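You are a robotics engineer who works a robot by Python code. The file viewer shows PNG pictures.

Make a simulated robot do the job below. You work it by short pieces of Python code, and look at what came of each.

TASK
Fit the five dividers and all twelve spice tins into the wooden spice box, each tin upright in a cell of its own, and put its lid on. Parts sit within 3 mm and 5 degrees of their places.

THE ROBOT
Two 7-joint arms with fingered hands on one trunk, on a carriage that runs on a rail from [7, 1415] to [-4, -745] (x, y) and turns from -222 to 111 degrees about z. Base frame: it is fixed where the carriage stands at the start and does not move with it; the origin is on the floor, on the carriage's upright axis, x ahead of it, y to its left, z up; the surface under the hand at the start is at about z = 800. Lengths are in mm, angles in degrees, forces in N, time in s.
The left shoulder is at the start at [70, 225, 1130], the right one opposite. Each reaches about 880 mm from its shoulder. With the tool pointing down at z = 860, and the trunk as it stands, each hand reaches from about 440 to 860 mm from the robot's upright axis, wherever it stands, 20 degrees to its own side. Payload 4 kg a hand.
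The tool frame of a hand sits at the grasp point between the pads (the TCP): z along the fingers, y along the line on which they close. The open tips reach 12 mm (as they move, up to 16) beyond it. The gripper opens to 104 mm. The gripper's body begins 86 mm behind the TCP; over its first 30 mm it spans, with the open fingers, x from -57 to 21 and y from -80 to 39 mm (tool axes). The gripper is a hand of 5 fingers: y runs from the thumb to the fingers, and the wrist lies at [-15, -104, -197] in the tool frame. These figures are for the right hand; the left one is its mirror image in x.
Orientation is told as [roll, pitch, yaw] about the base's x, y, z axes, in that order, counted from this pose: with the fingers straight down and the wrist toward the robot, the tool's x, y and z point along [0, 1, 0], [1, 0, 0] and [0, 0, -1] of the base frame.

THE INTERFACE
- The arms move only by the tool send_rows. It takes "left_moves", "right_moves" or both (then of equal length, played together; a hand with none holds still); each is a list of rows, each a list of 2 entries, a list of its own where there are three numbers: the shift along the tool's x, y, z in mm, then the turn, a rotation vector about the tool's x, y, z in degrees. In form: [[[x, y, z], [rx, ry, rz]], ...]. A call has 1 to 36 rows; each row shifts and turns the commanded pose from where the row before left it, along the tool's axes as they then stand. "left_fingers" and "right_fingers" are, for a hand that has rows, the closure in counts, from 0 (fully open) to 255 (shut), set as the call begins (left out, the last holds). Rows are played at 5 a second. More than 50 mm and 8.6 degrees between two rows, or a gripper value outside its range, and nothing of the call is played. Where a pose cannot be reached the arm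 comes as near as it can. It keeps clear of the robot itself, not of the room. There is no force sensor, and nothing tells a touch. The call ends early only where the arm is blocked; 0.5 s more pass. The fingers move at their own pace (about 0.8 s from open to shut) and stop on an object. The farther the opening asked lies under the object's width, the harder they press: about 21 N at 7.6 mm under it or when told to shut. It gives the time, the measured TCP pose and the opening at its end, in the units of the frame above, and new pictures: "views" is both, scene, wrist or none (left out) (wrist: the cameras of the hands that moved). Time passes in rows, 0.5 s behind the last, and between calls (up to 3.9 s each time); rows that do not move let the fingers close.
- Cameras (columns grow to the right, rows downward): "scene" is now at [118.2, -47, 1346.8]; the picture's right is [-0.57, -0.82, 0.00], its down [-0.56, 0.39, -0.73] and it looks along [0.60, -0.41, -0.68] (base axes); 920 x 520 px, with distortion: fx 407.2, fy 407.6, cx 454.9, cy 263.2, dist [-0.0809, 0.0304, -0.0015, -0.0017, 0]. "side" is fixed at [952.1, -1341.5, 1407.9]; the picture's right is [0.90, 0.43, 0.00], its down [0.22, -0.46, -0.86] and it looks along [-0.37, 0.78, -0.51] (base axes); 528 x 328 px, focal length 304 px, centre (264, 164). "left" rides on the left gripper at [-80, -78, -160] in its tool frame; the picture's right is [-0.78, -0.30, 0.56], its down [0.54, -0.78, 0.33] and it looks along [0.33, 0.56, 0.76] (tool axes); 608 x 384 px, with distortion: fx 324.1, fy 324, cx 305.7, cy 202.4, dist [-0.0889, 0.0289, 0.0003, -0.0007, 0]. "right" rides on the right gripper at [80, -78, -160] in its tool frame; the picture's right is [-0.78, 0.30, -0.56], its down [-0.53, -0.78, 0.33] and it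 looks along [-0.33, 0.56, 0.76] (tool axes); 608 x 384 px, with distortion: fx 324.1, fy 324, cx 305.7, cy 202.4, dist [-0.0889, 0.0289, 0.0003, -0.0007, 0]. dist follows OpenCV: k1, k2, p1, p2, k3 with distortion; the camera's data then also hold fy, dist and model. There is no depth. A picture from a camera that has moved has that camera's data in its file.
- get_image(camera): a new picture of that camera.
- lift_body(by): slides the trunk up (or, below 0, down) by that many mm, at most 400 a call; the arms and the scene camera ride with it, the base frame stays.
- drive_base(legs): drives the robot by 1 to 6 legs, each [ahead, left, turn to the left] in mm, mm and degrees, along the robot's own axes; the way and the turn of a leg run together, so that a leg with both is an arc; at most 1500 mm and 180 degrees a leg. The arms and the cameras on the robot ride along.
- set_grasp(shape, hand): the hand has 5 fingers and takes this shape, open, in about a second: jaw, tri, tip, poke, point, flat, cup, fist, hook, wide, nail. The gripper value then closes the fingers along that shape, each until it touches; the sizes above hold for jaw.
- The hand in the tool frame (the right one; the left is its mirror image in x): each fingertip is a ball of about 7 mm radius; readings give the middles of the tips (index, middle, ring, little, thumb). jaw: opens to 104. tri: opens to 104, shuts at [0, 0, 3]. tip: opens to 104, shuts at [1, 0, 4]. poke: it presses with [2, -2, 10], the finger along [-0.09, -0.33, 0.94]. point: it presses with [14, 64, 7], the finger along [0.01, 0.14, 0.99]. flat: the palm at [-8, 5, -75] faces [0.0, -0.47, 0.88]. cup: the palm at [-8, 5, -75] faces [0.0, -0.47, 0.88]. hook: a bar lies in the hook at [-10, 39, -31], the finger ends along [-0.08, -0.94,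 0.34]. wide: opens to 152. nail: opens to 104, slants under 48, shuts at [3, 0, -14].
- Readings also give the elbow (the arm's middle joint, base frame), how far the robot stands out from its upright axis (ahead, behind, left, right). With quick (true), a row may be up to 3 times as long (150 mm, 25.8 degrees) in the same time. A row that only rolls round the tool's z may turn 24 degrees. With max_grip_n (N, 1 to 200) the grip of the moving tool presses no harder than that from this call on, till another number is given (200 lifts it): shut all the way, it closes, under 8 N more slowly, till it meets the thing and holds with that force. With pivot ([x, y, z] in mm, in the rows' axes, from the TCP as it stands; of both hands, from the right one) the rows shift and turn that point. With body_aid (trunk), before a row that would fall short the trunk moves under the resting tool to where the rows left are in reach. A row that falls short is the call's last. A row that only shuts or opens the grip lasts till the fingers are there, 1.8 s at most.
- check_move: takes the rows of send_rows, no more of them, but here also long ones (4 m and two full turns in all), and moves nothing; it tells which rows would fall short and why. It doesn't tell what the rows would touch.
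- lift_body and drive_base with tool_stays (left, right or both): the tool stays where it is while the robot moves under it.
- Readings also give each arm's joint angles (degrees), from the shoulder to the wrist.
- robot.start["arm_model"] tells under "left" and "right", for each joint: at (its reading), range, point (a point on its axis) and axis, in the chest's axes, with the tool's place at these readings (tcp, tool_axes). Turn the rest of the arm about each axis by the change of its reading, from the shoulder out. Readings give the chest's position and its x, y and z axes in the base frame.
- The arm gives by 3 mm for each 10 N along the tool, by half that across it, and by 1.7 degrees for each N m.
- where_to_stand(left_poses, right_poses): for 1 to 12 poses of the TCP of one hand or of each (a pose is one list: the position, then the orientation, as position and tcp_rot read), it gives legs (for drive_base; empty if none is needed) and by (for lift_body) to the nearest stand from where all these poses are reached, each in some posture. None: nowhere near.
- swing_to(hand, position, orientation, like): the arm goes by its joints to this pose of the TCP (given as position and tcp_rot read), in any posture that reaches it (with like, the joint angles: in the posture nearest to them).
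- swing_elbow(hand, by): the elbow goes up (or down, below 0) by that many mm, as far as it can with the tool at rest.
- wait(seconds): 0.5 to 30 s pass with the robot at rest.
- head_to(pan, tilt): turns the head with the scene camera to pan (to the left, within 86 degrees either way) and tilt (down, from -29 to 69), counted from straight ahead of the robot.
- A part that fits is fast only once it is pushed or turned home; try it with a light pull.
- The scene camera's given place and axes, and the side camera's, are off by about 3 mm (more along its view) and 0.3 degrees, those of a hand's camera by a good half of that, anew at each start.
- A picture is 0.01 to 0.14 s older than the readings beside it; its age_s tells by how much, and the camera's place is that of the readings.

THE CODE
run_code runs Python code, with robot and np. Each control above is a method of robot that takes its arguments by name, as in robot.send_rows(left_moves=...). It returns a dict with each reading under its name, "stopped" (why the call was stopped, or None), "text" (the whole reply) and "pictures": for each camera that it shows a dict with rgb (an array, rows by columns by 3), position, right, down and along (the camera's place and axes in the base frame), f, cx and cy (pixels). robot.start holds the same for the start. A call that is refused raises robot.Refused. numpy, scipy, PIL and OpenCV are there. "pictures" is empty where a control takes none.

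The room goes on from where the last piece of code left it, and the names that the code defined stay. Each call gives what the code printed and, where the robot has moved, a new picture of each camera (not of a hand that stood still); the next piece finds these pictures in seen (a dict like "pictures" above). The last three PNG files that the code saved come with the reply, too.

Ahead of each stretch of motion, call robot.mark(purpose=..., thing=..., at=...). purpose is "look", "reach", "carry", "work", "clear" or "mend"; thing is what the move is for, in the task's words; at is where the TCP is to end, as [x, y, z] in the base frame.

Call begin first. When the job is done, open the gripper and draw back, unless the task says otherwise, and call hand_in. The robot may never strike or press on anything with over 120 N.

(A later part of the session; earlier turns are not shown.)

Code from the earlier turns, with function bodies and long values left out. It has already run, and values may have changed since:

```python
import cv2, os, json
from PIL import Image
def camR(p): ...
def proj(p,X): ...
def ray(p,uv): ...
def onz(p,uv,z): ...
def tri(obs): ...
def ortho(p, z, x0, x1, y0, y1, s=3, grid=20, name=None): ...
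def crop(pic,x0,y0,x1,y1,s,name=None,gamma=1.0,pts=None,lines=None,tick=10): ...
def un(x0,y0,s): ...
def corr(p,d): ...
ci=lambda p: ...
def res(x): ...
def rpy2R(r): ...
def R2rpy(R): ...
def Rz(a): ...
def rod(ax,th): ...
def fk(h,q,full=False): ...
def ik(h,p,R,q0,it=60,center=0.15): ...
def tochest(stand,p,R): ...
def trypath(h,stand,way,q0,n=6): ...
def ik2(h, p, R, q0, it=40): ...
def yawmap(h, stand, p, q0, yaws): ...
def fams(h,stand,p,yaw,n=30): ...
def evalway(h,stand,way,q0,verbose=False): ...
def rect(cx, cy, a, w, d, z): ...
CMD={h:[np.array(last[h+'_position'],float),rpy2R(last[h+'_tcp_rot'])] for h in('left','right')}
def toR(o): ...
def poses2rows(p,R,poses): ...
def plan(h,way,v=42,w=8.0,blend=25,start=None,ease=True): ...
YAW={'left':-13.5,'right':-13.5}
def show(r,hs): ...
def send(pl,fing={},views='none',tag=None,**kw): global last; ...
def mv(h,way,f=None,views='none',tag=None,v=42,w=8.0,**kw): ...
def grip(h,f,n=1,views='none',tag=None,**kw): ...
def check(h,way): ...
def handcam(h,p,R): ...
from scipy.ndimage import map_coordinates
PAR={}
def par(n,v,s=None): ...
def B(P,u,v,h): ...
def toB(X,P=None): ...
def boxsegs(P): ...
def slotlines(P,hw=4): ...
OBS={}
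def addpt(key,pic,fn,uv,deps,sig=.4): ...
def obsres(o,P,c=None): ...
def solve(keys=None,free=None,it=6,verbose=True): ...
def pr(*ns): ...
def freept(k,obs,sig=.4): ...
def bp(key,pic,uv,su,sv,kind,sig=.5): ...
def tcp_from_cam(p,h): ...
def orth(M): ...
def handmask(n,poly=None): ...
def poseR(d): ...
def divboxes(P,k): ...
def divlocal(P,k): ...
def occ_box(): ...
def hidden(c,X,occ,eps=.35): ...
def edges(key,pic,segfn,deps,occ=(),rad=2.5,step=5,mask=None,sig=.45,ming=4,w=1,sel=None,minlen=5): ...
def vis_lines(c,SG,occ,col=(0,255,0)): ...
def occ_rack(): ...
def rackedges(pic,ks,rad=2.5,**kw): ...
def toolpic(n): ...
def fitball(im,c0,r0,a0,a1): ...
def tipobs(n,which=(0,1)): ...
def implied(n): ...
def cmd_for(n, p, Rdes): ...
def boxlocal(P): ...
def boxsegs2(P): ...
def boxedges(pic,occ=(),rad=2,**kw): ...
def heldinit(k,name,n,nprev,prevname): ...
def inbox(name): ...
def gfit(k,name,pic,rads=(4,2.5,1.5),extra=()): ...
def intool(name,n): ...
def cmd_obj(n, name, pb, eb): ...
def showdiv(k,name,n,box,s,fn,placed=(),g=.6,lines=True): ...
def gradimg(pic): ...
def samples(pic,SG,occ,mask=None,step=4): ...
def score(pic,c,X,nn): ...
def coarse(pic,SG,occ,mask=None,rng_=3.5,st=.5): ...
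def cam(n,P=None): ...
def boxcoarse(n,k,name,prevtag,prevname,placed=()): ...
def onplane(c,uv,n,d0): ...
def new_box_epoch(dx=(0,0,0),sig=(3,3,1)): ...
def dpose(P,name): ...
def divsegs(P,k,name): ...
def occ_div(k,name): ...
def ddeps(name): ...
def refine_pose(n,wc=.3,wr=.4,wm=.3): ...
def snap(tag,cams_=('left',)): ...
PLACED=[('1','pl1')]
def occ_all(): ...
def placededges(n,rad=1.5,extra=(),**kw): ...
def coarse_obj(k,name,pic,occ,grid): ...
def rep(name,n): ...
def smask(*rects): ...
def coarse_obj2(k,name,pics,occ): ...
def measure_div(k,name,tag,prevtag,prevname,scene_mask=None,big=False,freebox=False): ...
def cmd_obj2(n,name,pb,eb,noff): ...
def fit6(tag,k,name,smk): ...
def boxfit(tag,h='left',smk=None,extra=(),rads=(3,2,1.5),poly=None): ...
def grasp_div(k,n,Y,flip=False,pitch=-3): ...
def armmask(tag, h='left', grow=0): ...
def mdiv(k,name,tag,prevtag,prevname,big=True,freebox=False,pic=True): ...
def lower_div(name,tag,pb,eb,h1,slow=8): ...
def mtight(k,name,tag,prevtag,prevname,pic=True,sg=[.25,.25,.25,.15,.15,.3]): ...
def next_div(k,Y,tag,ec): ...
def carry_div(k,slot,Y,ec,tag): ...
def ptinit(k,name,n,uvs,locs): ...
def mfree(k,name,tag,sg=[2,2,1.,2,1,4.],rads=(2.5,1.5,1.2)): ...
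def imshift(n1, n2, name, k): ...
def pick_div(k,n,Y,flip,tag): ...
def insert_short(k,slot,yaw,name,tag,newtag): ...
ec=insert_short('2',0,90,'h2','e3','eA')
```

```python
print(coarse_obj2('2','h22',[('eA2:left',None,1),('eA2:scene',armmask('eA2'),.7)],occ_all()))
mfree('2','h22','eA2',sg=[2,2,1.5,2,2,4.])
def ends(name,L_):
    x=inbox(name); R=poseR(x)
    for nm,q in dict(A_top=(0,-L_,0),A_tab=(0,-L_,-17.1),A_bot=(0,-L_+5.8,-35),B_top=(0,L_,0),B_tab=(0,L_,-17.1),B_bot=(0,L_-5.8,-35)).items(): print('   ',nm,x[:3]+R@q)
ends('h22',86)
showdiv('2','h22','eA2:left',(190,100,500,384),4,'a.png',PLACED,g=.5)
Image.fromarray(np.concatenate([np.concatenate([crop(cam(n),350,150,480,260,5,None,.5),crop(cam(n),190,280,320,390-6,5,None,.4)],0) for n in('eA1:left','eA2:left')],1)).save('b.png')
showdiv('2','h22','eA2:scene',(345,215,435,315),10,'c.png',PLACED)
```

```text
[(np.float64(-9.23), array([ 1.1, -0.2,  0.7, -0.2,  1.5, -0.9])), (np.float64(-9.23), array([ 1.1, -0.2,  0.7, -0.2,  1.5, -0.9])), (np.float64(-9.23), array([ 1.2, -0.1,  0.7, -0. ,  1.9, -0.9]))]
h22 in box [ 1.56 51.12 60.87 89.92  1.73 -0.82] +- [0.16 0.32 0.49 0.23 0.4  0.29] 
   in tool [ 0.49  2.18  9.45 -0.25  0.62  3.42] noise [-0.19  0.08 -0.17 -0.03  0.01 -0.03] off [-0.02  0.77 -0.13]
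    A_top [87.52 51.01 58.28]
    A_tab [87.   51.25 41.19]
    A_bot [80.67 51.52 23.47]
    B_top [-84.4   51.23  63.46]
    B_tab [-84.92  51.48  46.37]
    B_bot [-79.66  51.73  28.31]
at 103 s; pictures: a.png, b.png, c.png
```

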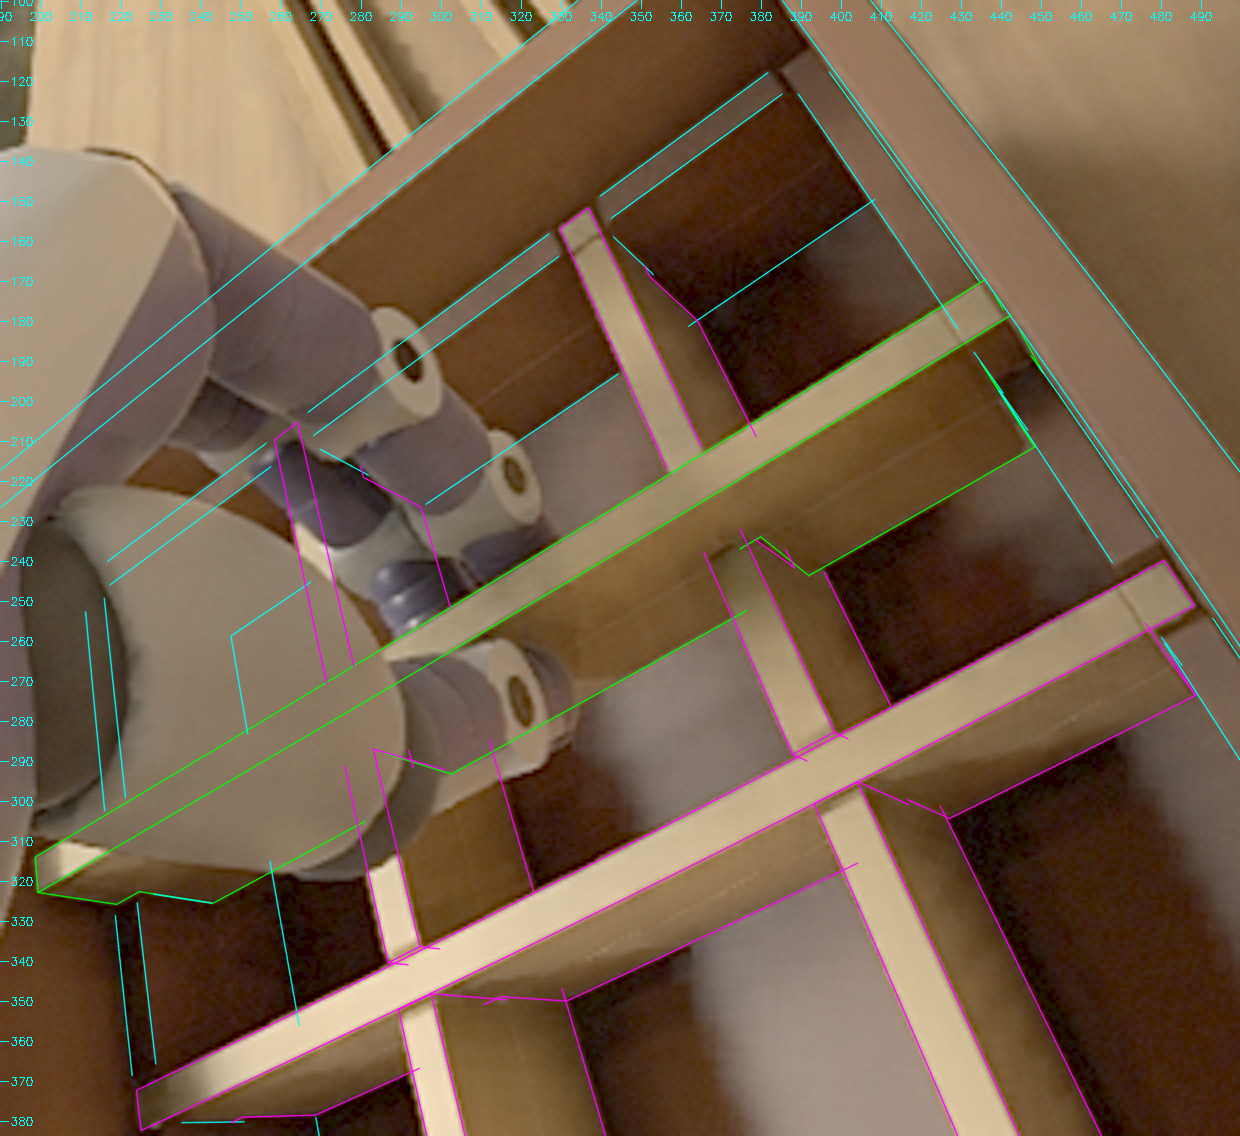

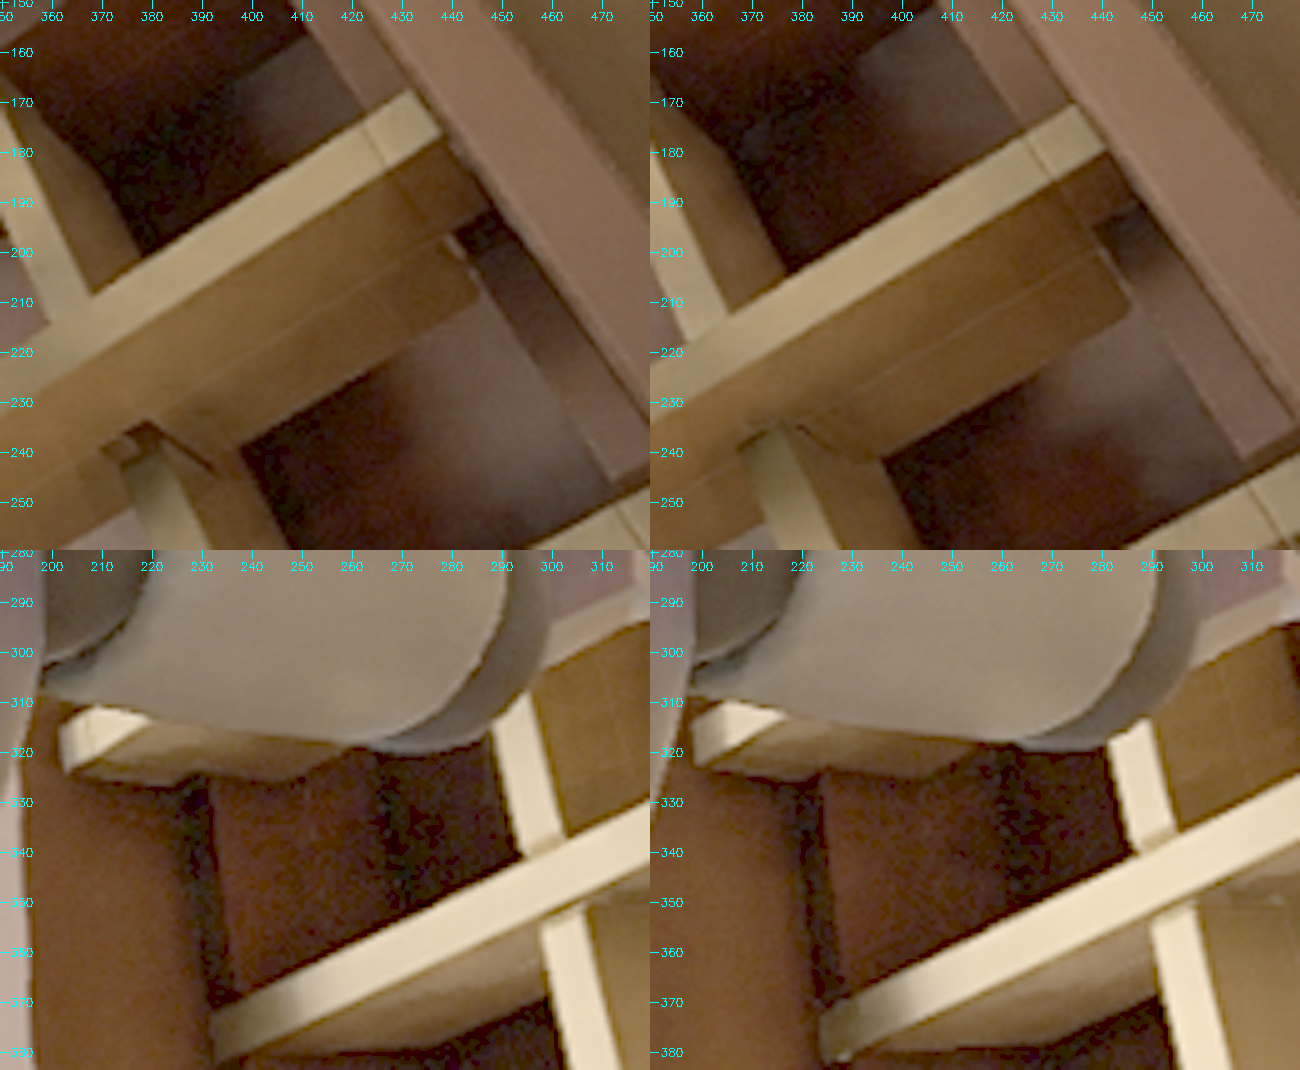

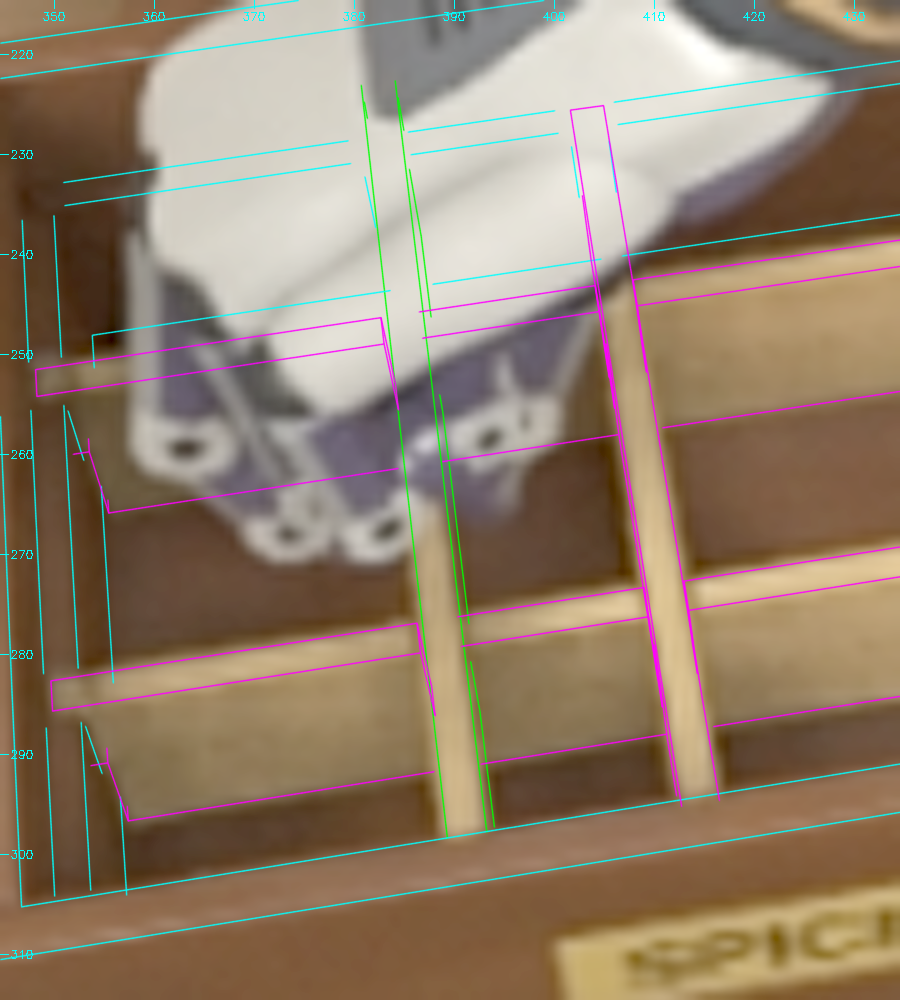

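```python
robot.mark(purpose='mend',thing='last short divider',at=CMD['left'][0].tolist())
for x in[('h22','L'),('h22','S')]: OBS.pop(x,None)
# pose from a pure turn about the pinch
heldinit('2','h22','eA2:left','eA1:left','h21'); PAR['h22'][4]+=1.8
mfree('2','h22','eA2',sg=[.4,.4,.3,.4,1.,.6],rads=(2,1.5))
p0=CMD['left'][0].copy(); V_=Rz(PAR['box'][2])@[0,1,0]
e1=ec+[-1.8,0,0]
mv('left',[(p0+V_*.8,ec,.8),(p0+V_*.8,e1)],w=1.0); ec=e1
snap('eB',('left','scene')); mtight('2','h2b','eB','eA2','h22',sg=[.4,.4,.3,.4,1,.6])
print(imshift('eA2:left','eB:left','h22','2'))
Image.fromarray(np.concatenate([np.concatenate([crop(cam(n),350,150,480,260,5,None,.5),crop(cam(n),190,280,320,390-6,5,None,.4)],0) for n in('eA2:left','eB:left')],1)).save('b.png')
```

```text
h22 in box [ 0.85 52.01 59.42 90.22  2.16 -0.45] +- [0.12 0.16 0.24 0.13 0.25 0.24] 
   in tool [1.28 2.86 7.92 0.02 1.08 3.8 ] noise [-0.19  0.08 -0.17 -0.03  0.01 -0.03] off [-0.02  0.77 -0.13]
Traceback (most recent call last):
  File "code70", line 9, in <module>
    mv('left',[(p0+V_*.8,ec,.8),(p0+V_*.8,e1)],w=1.0); ec=e1
    ~~^^^^^^^^^^^^^^^^^^^^^^^^^^^^^^^^^^^^^^^^^^^^^^^
  File "code15", line 52, in mv
    return send({h:plan(h,way,v,w)},{h:f},views,tag,**kw)
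  File "code15", line 41, in send
    assert n<=36,n
           ^^^^^
AssertionError: 86
at 103 s; pictures: none, as the robot has not moved
```

```python
def cure(h):
    e=R2rpy(CMD[h][1]); e[2]+=360*np.round((YAW[h]-e[2])/360); return e
ec=cure('left'); e1=ec+[-2.0,0,0]; print(ec)
mv('left',[(p0+V_*.8,ec,.8),(p0+V_*.8,e1)],w=1.0); ec=e1
snap('eB',('left','scene')); mtight('2','h2b','eB','eA2','h22',sg=[.4,.4,.3,.4,1,.6])
print(imshift('eA2:left','eB:left','h22','2'))
Image.fromarray(np.concatenate([np.concatenate([crop(cam(n),350,150,480,260,5,None,.5),crop(cam(n),190,280,320,390-6,5,None,.4)],0) for n in('eA2:left','eB:left')],1)).save('b.png')
```

```text
[ 0.96 -4.11 97.98]
left pos [ 557.4 -421.4  851.8] rot [-0.9, -3.8, 98.0] err [ 0.69  0.52 -0.77] [-0.33  0.09  0.03] open 0.1 
   q [92.1, 19.4, -119.6, 82.1, -89.5, 102.1, -6.8] tips [[-8.5, 8.0, 4.8], [8.5, 8.1, 5.1], [0.1, -7.7, 3.3]]
t 104.7 chest [-0.7, -495.1, 1190.2] stopped None
rigid  [ 0.54 52.33 58.42 90.15  0.38 -0.04]
h2b in box [ 0.71 52.1  58.2  89.97  0.83 -0.07] +- [0.13 0.16 0.25 0.14 0.29 0.26] 
   in tool [ 1.03  2.69  7.71 -0.19  1.52  3.77] noise [ 0.49  0.12  0.19 -0.05 -0.12  0.15] off [-0.    0.23 -1.03]
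{'pl1': [39.59, -0.1, 45.72, -0.07, -0.02, -0.56], 'pl4': [-28.04, -0.09, 45.81, 179.99, 0.02, 0.77], 'pl3': [0.23, 14.68, 45.24, -90.02, 0.01, 0.43], 'pl5': [0.21, -65.21, 45.75, 90.0, -0.0, -0.01]}
[2.25 1.25 0.5 ]
at 105 s; pictures: scene, side, a.png, b.png
```

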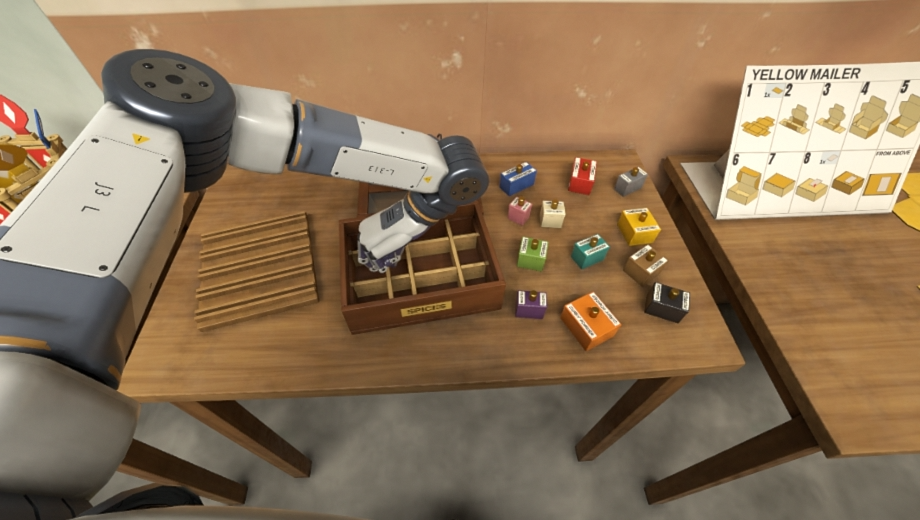

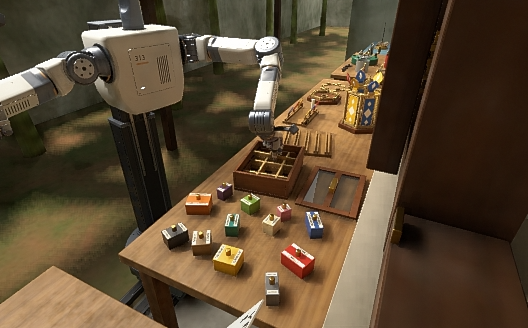

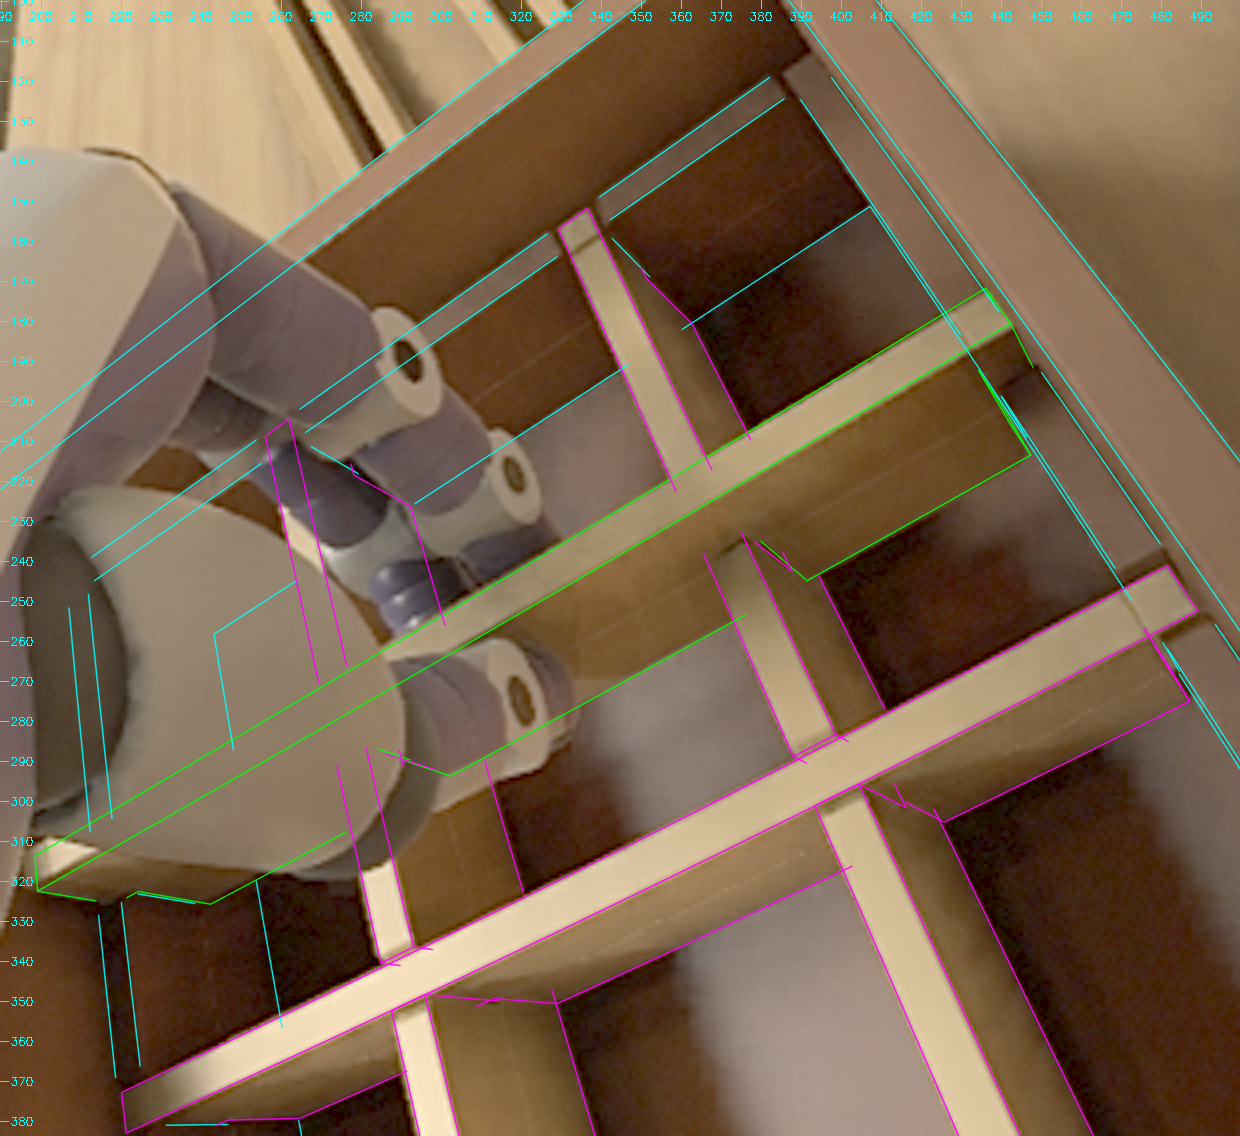

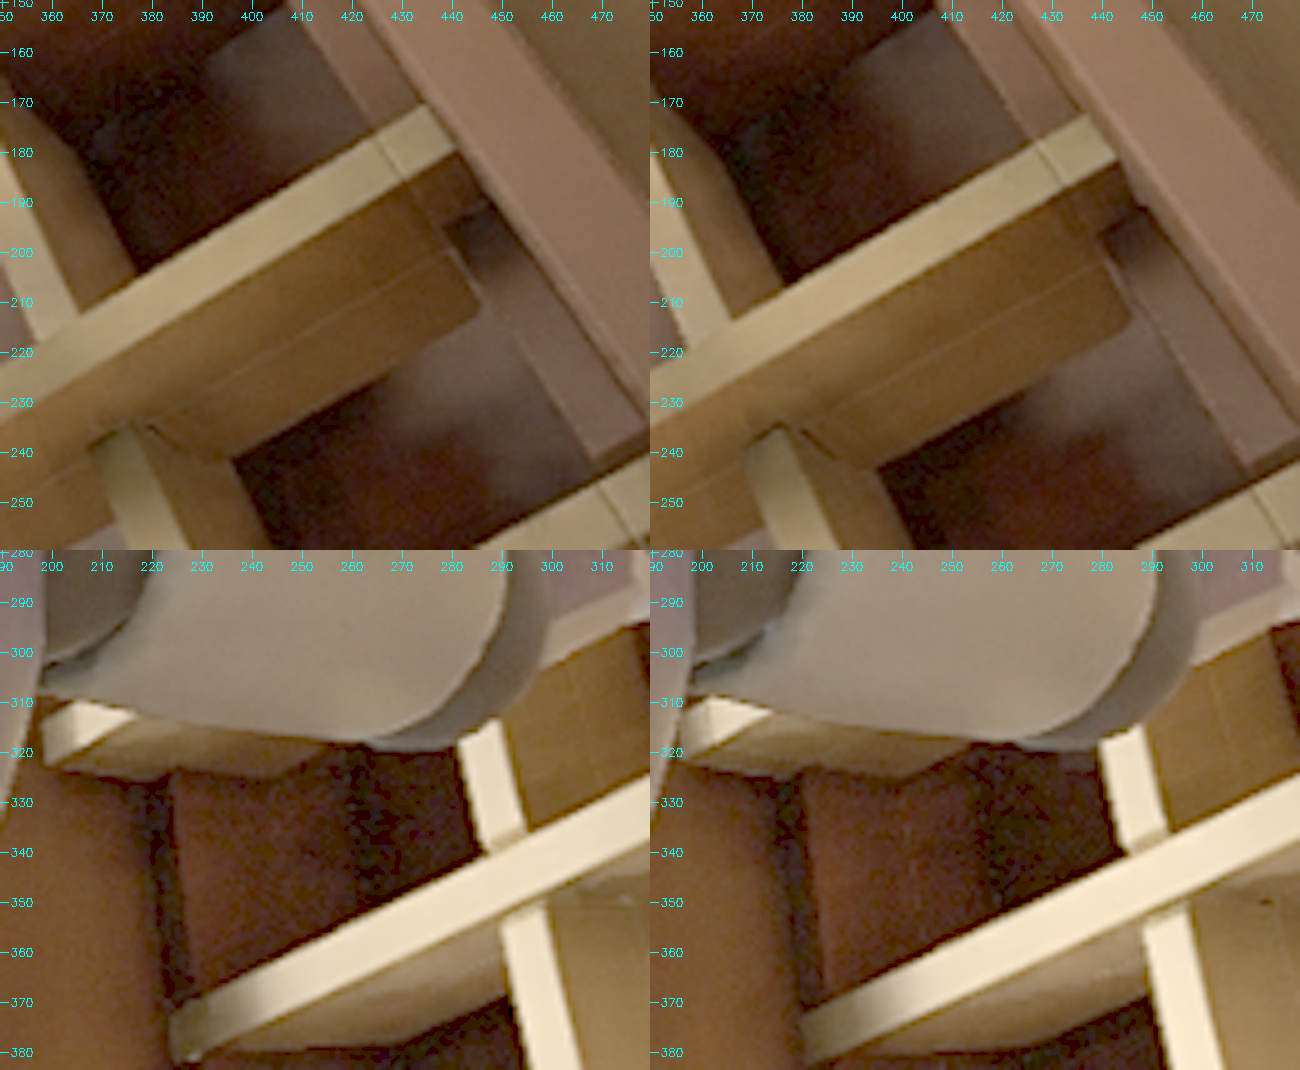

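```python
def band(n,u0,u1,v0,h,half=8):
    c=cam(n); vs=np.arange(v0-half,v0+half,.2); us=np.arange(u0,u1,1.)
    X=np.array([[B(PAR,u,v,h(u) if callable(h) else h) for v in vs] for u in us]); q=proj(c,X.reshape(-1,3))
    pf=map_coordinates(c['rgb'][...,1].astype(float),[q[:,1],q[:,0]],order=3).reshape(len(us),-1).mean(0)
    g=np.gradient(cv2.GaussianBlur(pf[None],(0,0),1.5)[0]); i=np.argmax(g[:len(g)//2]); j=len(g)//2+np.argmin(g[len(g)//2:])
    return round(vs[i],1),round(vs[j],1),round((vs[i]+vs[j])/2,2)
for n,hf in(('eA1:scene',lambda u:66.5),('eA2:scene',lambda u:59.4-u*.033),('eB:scene',lambda u:58.8-u*.03)):
    print(n,'held',band(n,-62,-40,52.5,hf),band(n,-22,-5,52.5,hf),'pl3',band(n,-58,-38,15,45.6),band(n,-20,0,15,45.6),'pl5',band(n,-58,-38,-65,45.6),band(n,-20,0,-65,45.6))
for n in('e1:scene','e3:scene','d1:scene'):
    print(n,'pl3',band(n,-58,-38,15,45.6),'pl5',band(n,-58,-38,-65,45.6))
# slot and notch centres from pictures in which they are free
def darkband(n,u0,u1,v0,h,half=9):
    c=cam(n); vs=np.arange(v0-half,v0+half,.2); us=np.arange(u0,u1,.5)
    X=np.array([[B(PAR,u,v,h) for v in vs] for u in us]); q=proj(c,X.reshape(-1,3))
    return vs,map_coordinates(c['rgb'][...,1].astype(float),[q[:,1],q[:,0]],order=3).reshape(len(us),-1).mean(0)
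def boxortho(n,h,u0,u1,v0,v1,s=12,g=.5,grid=5):
    c=cam(n); us=u1-(np.arange(int((u1-u0)*s))+.5)/s; vs=v1-(np.arange(int((v1-v0)*s))+.5)/s
    UU,VV=np.meshgrid(us,vs,indexing='ij'); X=np.stack([UU.ravel(),VV.ravel(),np.full(UU.size,h)],1)@Rz(PAR['box'][2]).T+B(PAR,0,0,0)
    q=proj(c,X).astype(np.float32); im=cv2.remap(c['rgb'],q[:,0].reshape(UU.shape),q[:,1].reshape(UU.shape),cv2.INTER_CUBIC); im=(255*(im/255.)**g).astype(np.uint8)
    for u in np.arange(np.ceil(u0/grid)*grid,u1,grid): r=int((u1-u)*s); cv2.line(im,(0,r),(8,r),(0,255,255),1); cv2.putText(im,str(int(u)),(10,r+4),0,.35,(0,255,255),1)
    for v in np.arange(np.ceil(v0/grid)*grid,v1,grid): r=int((v1-v)*s); cv2.line(im,(r,0),(r,8),(0,255,255),1); cv2.putText(im,str(int(v)),(r-8,20),0,.35,(0,255,255),1)
    return im
Image.fromarray(np.concatenate([boxortho(n,45.2,-100,-65,35,70,10,.35) for n in('e3:left','eA1:left','eA2:left','eB:left')],1)).save('a.png')
Image.fromarray(np.concatenate([boxortho(n,45.2,65,100,35,70,10,.5) for n in('e3:left','eA1:left','eA2:left','eB:left')],1)).save('b.png')
Image.fromarray(np.concatenate([boxortho(n,45.6,-45,-10,35,70,10,.6) for n in('e3:left','eA1:left','eA2:left','eB:left')],1)).save('c.png')
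```

```text
eA1:scene held (np.float64(48.5), np.float64(54.5), np.float64(51.5)) (np.float64(48.9), np.float64(55.3), np.float64(52.1)) pl3 (np.float64(11.8), np.float64(17.8), np.float64(14.8)) (np.float64(11.4), np.float64(18.2), np.float64(14.8)) pl5 (np.float64(-68.6), np.float64(-62.0), np.float64(-65.3)) (np.float64(-68.4), np.float64(-62.2), np.float64(-65.3))
eA2:scene held (np.float64(48.7), np.float64(54.9), np.float64(51.8)) (np.float64(49.1), np.float64(55.7), np.float64(52.4)) pl3 (np.float64(11.6), np.float64(17.6), np.float64(14.6)) (np.float64(11.2), np.float64(18.2), np.float64(14.7)) pl5 (np.float64(-68.4), np.float64(-62.0), np.float64(-65.2)) (np.float64(-68.4), np.float64(-62.2), np.float64(-65.3))
eB:scene held (np.float64(49.1), np.float64(55.3), np.float64(52.2)) (np.float64(49.5), np.float64(56.7), np.float64(53.1)) pl3 (np.float64(11.6), np.float64(17.6), np.float64(14.6)) (np.float64(11.4), np.float64(18.2), np.float64(14.8)) pl5 (np.float64(-68.4), np.float64(-62.0), np.float64(-65.2)) (np.float64(-68.4), np.float64(-62.2), np.float64(-65.3))
e1:scene pl3 (np.float64(11.2), np.float64(17.4), np.float64(14.3)) pl5 (np.float64(-69.0), np.float64(-62.6), np.float64(-65.8))
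e3:scene pl3 (np.float64(11.8), np.float64(17.8), np.float64(14.8)) pl5 (np.float64(-68.4), np.float64(-62.0), np.float64(-65.2))
d1:scene pl3 (np.float64(11.8), np.float64(17.8), np.float64(14.8)) pl5 (np.float64(-65.2), np.float64(-62.6), np.float64(-63.9))
at 105 s; pictures: a.png, b.png, c.png
```

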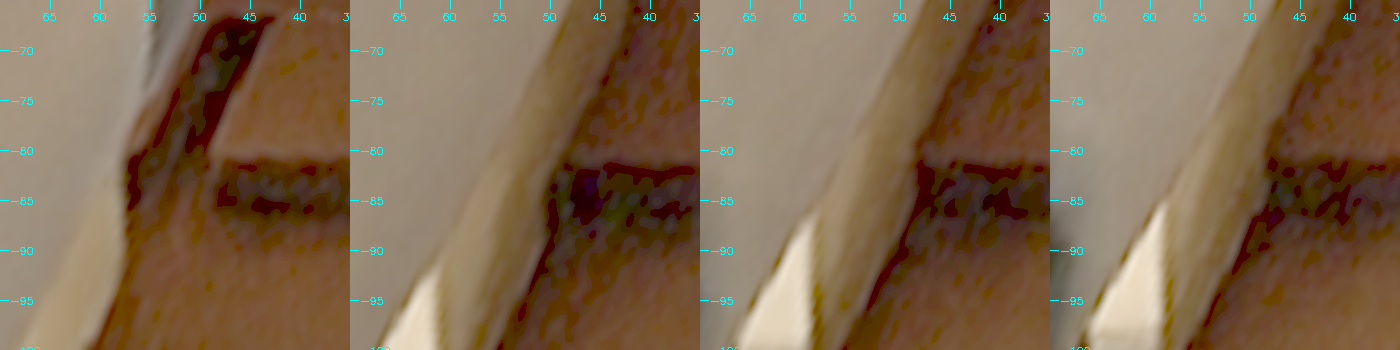

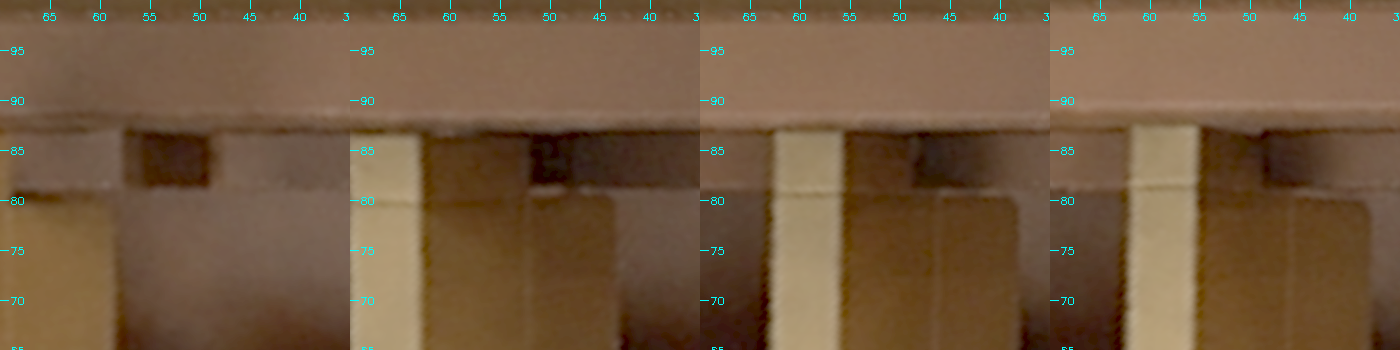

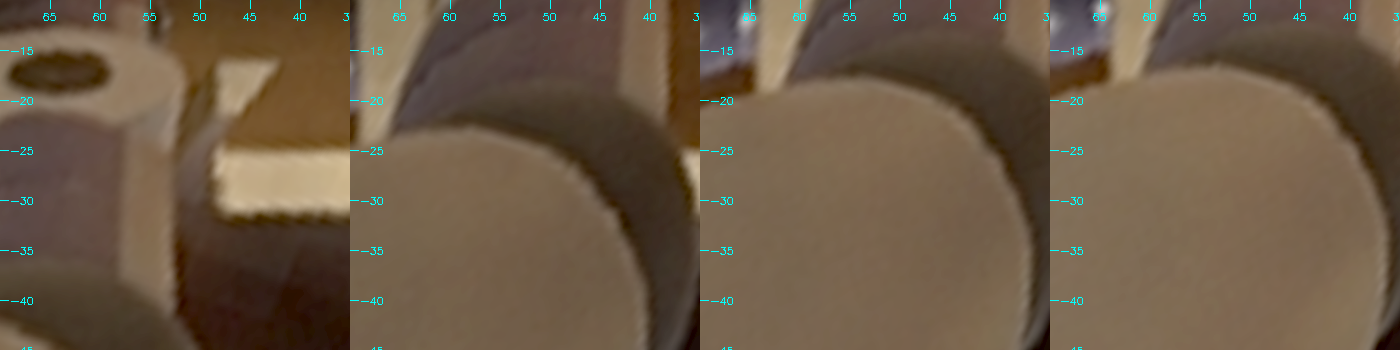

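```python
p0=CMD['left'][0].copy(); ec=cure('left'); U_=Rz(PAR['box'][2])@[1,0,0]
e1=ec+[0,0,-1.1]; e2=e1+[-1.7,0,0]; p1=p0+V_*.7-U_*.2
mv('left',[(p1,e1,.8),(p1,e2)],w=1.0); ec=e2
snap('eC',('left','scene')); mtight('2','h2c','eC','eB','h2b',sg=[.4,.4,.3,.4,1,.6])
print(imshift('eB:left','eC:left','h2b','2'))
hf=lambda u:58.5
print(band('eC:scene',-62,-40,52.5,hf),band('eC:scene',-22,-5,52.5,hf),band('eC:scene',-58,-38,15,45.6))
Image.fromarray(np.concatenate([np.concatenate([crop(cam(n),350,150,480,260,5,None,.5),crop(cam(n),190,280,320,390-6,5,None,.4)],0) for n in('eB:left','eC:left')],1)).save('b.png')
Image.fromarray(np.concatenate([boxortho(n,45.2,-105,-65,35,70,10,.35) for n in('eA2:left','eB:left','eC:left')],1)).save('c.png')
```

```text
left pos [ 556.2 -421.8  851.7] rot [-2.5, -3.9, 96.7] err [-0.22 -0.54 -0.87] [-0.24  0.21 -0.16] open 0.1 
   q [92.4, 19.6, -120.2, 84.0, -91.1, 101.5, -5.6] tips [[-8.5, 8.0, 4.8], [8.5, 8.1, 5.1], [0.1, -7.7, 3.3]]
t 105.9 chest [-0.9, -495.3, 1190.2] stopped None
rigid  [-0.36 52.55 58.24 88.68 -0.88 -0.24]
h2c in box [-0.54 52.54 58.29 89.11 -1.25 -1.15] +- [0.15 0.2  0.27 0.24 0.44 0.35] 
   in tool [1.02 2.87 7.77 0.27 1.18 2.84] noise [-0.1   0.59  0.08 -0.02 -0.12 -0.01] off [-0.61 -0.15 -0.91]
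{'pl1': [39.65, -0.01, 45.76, -0.13, 0.0, -0.55], 'pl4': [-27.95, -0.03, 45.92, 179.97, 0.0, 0.8], 'pl3': [-0.06, 14.89, 45.14, -89.98, 0.02, -0.41], 'pl5': [0.21, -65.29, 45.77, 90.0, 0.0, -0.01]}
[-5.25 -3.5  -1.25]
(np.float64(49.7), np.float64(55.5), np.float64(52.6)) (np.float64(49.7), np.float64(58.1), np.float64(53.9)) (np.float64(12.2), np.float64(18.0), np.float64(15.1))
at 106 s; pictures: scene, side, a.png, b.png, c.png
```

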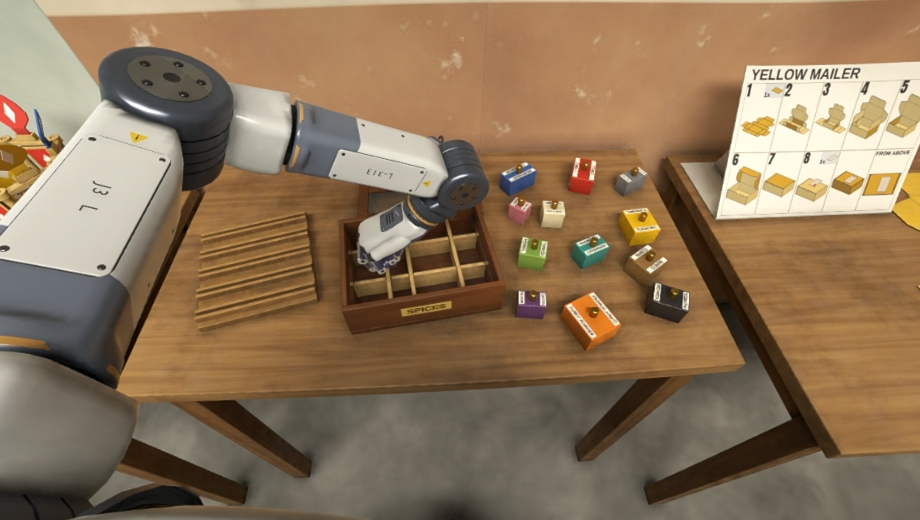

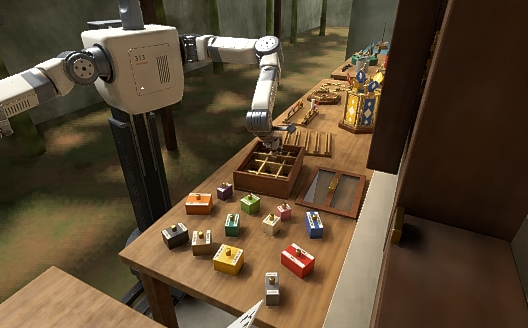

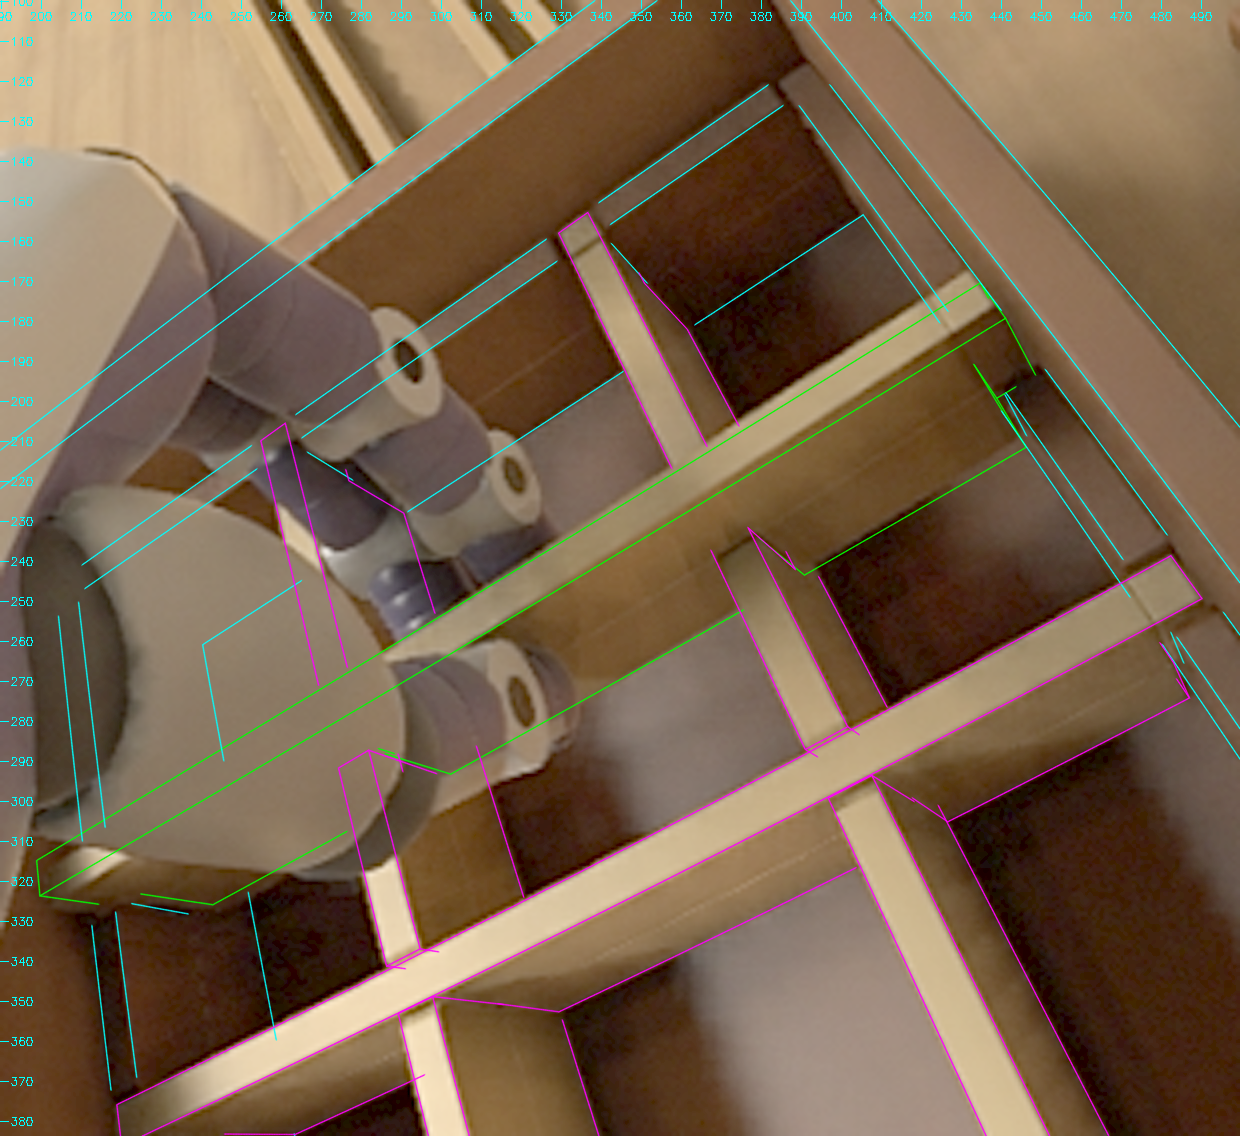

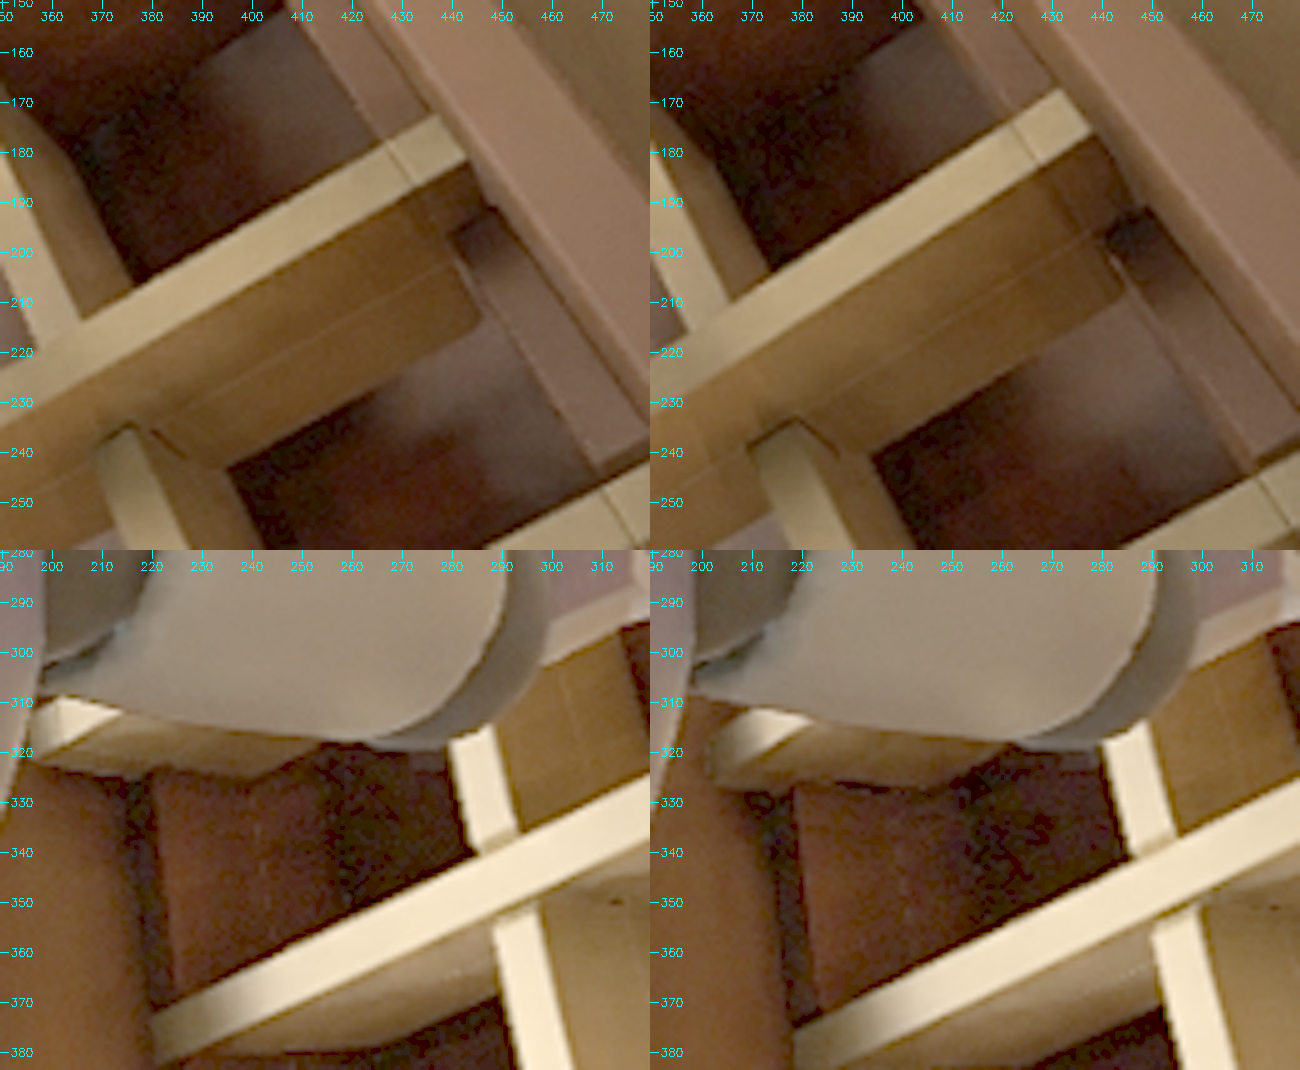

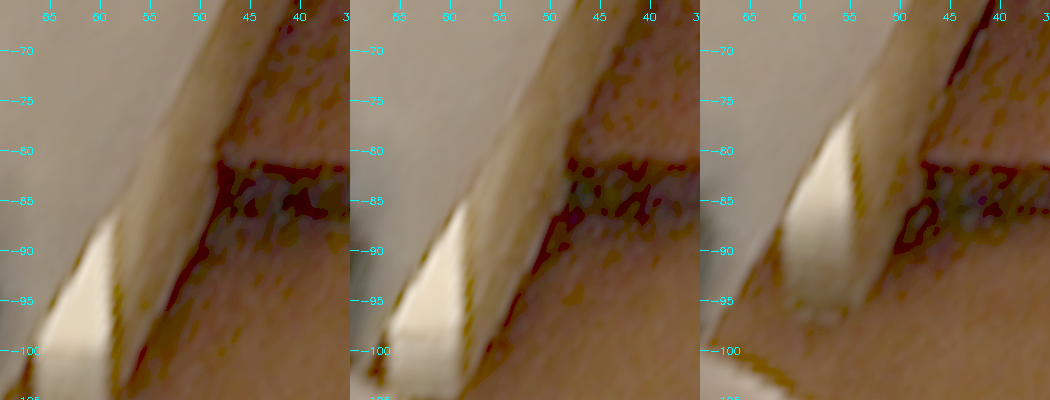

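```python
for x in[('h2c','L'),('h2c','S')]: OBS.pop(x,None)
print(imshift('eA1:left','eC:left','h21','2'))
mtight('2','h2c','eC','eA1','h21',sg=[.3,.3,.3,.4,.4,.6]); ends('h2c',86)
hf=lambda u:58.3+u*.06
print(band('eC:scene',-62,-40,52.5,hf),band('eC:scene',-58,-38,15,45.6))
Image.fromarray(np.concatenate([boxortho(n,45.2,65,100,35,70,10,.5) for n in('e3:left','eA1:left','eB:left','eC:left')],1)).save('b.png')
```

```text
[-0.25  0.25  0.25]
rigid  [-0.9  53.19 58.42 88.69 -3.44  0.22]
h2c in box [-0.83 52.91 58.19 89.11 -3.46 -0.41] +- [0.1  0.17 0.24 0.17 0.24 0.24] 
   in tool [ 1.36  3.24  7.64  0.45 -0.99  3.53] noise [-0.22  0.49  0.07 -0.03 -0.06 -0.  ] off [-0.54 -0.13 -0.89]
{'pl1': [39.7, -0.02, 45.8, -0.15, -0.01, -0.58], 'pl4': [-27.89, -0.02, 45.96, 179.97, 0.0, 0.77], 'pl3': [-0.13, 14.9, 45.21, -89.99, 0.0, -0.45], 'pl5': [0.21, -65.3, 45.77, 90.0, 0.0, -0.01]}
    A_top [85.   51.58 63.37]
    A_tab [86.04 51.69 46.3 ]
    A_bot [81.33 51.89 28.09]
    B_top [-86.66  54.24  53.  ]
    B_tab [-85.63  54.35  35.93]
    B_bot [-78.76  54.37  18.42]
(np.float64(49.7), np.float64(55.7), np.float64(52.7)) (np.float64(12.2), np.float64(18.0), np.float64(15.1))
at 106 s; pictures: a.png, b.png
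```

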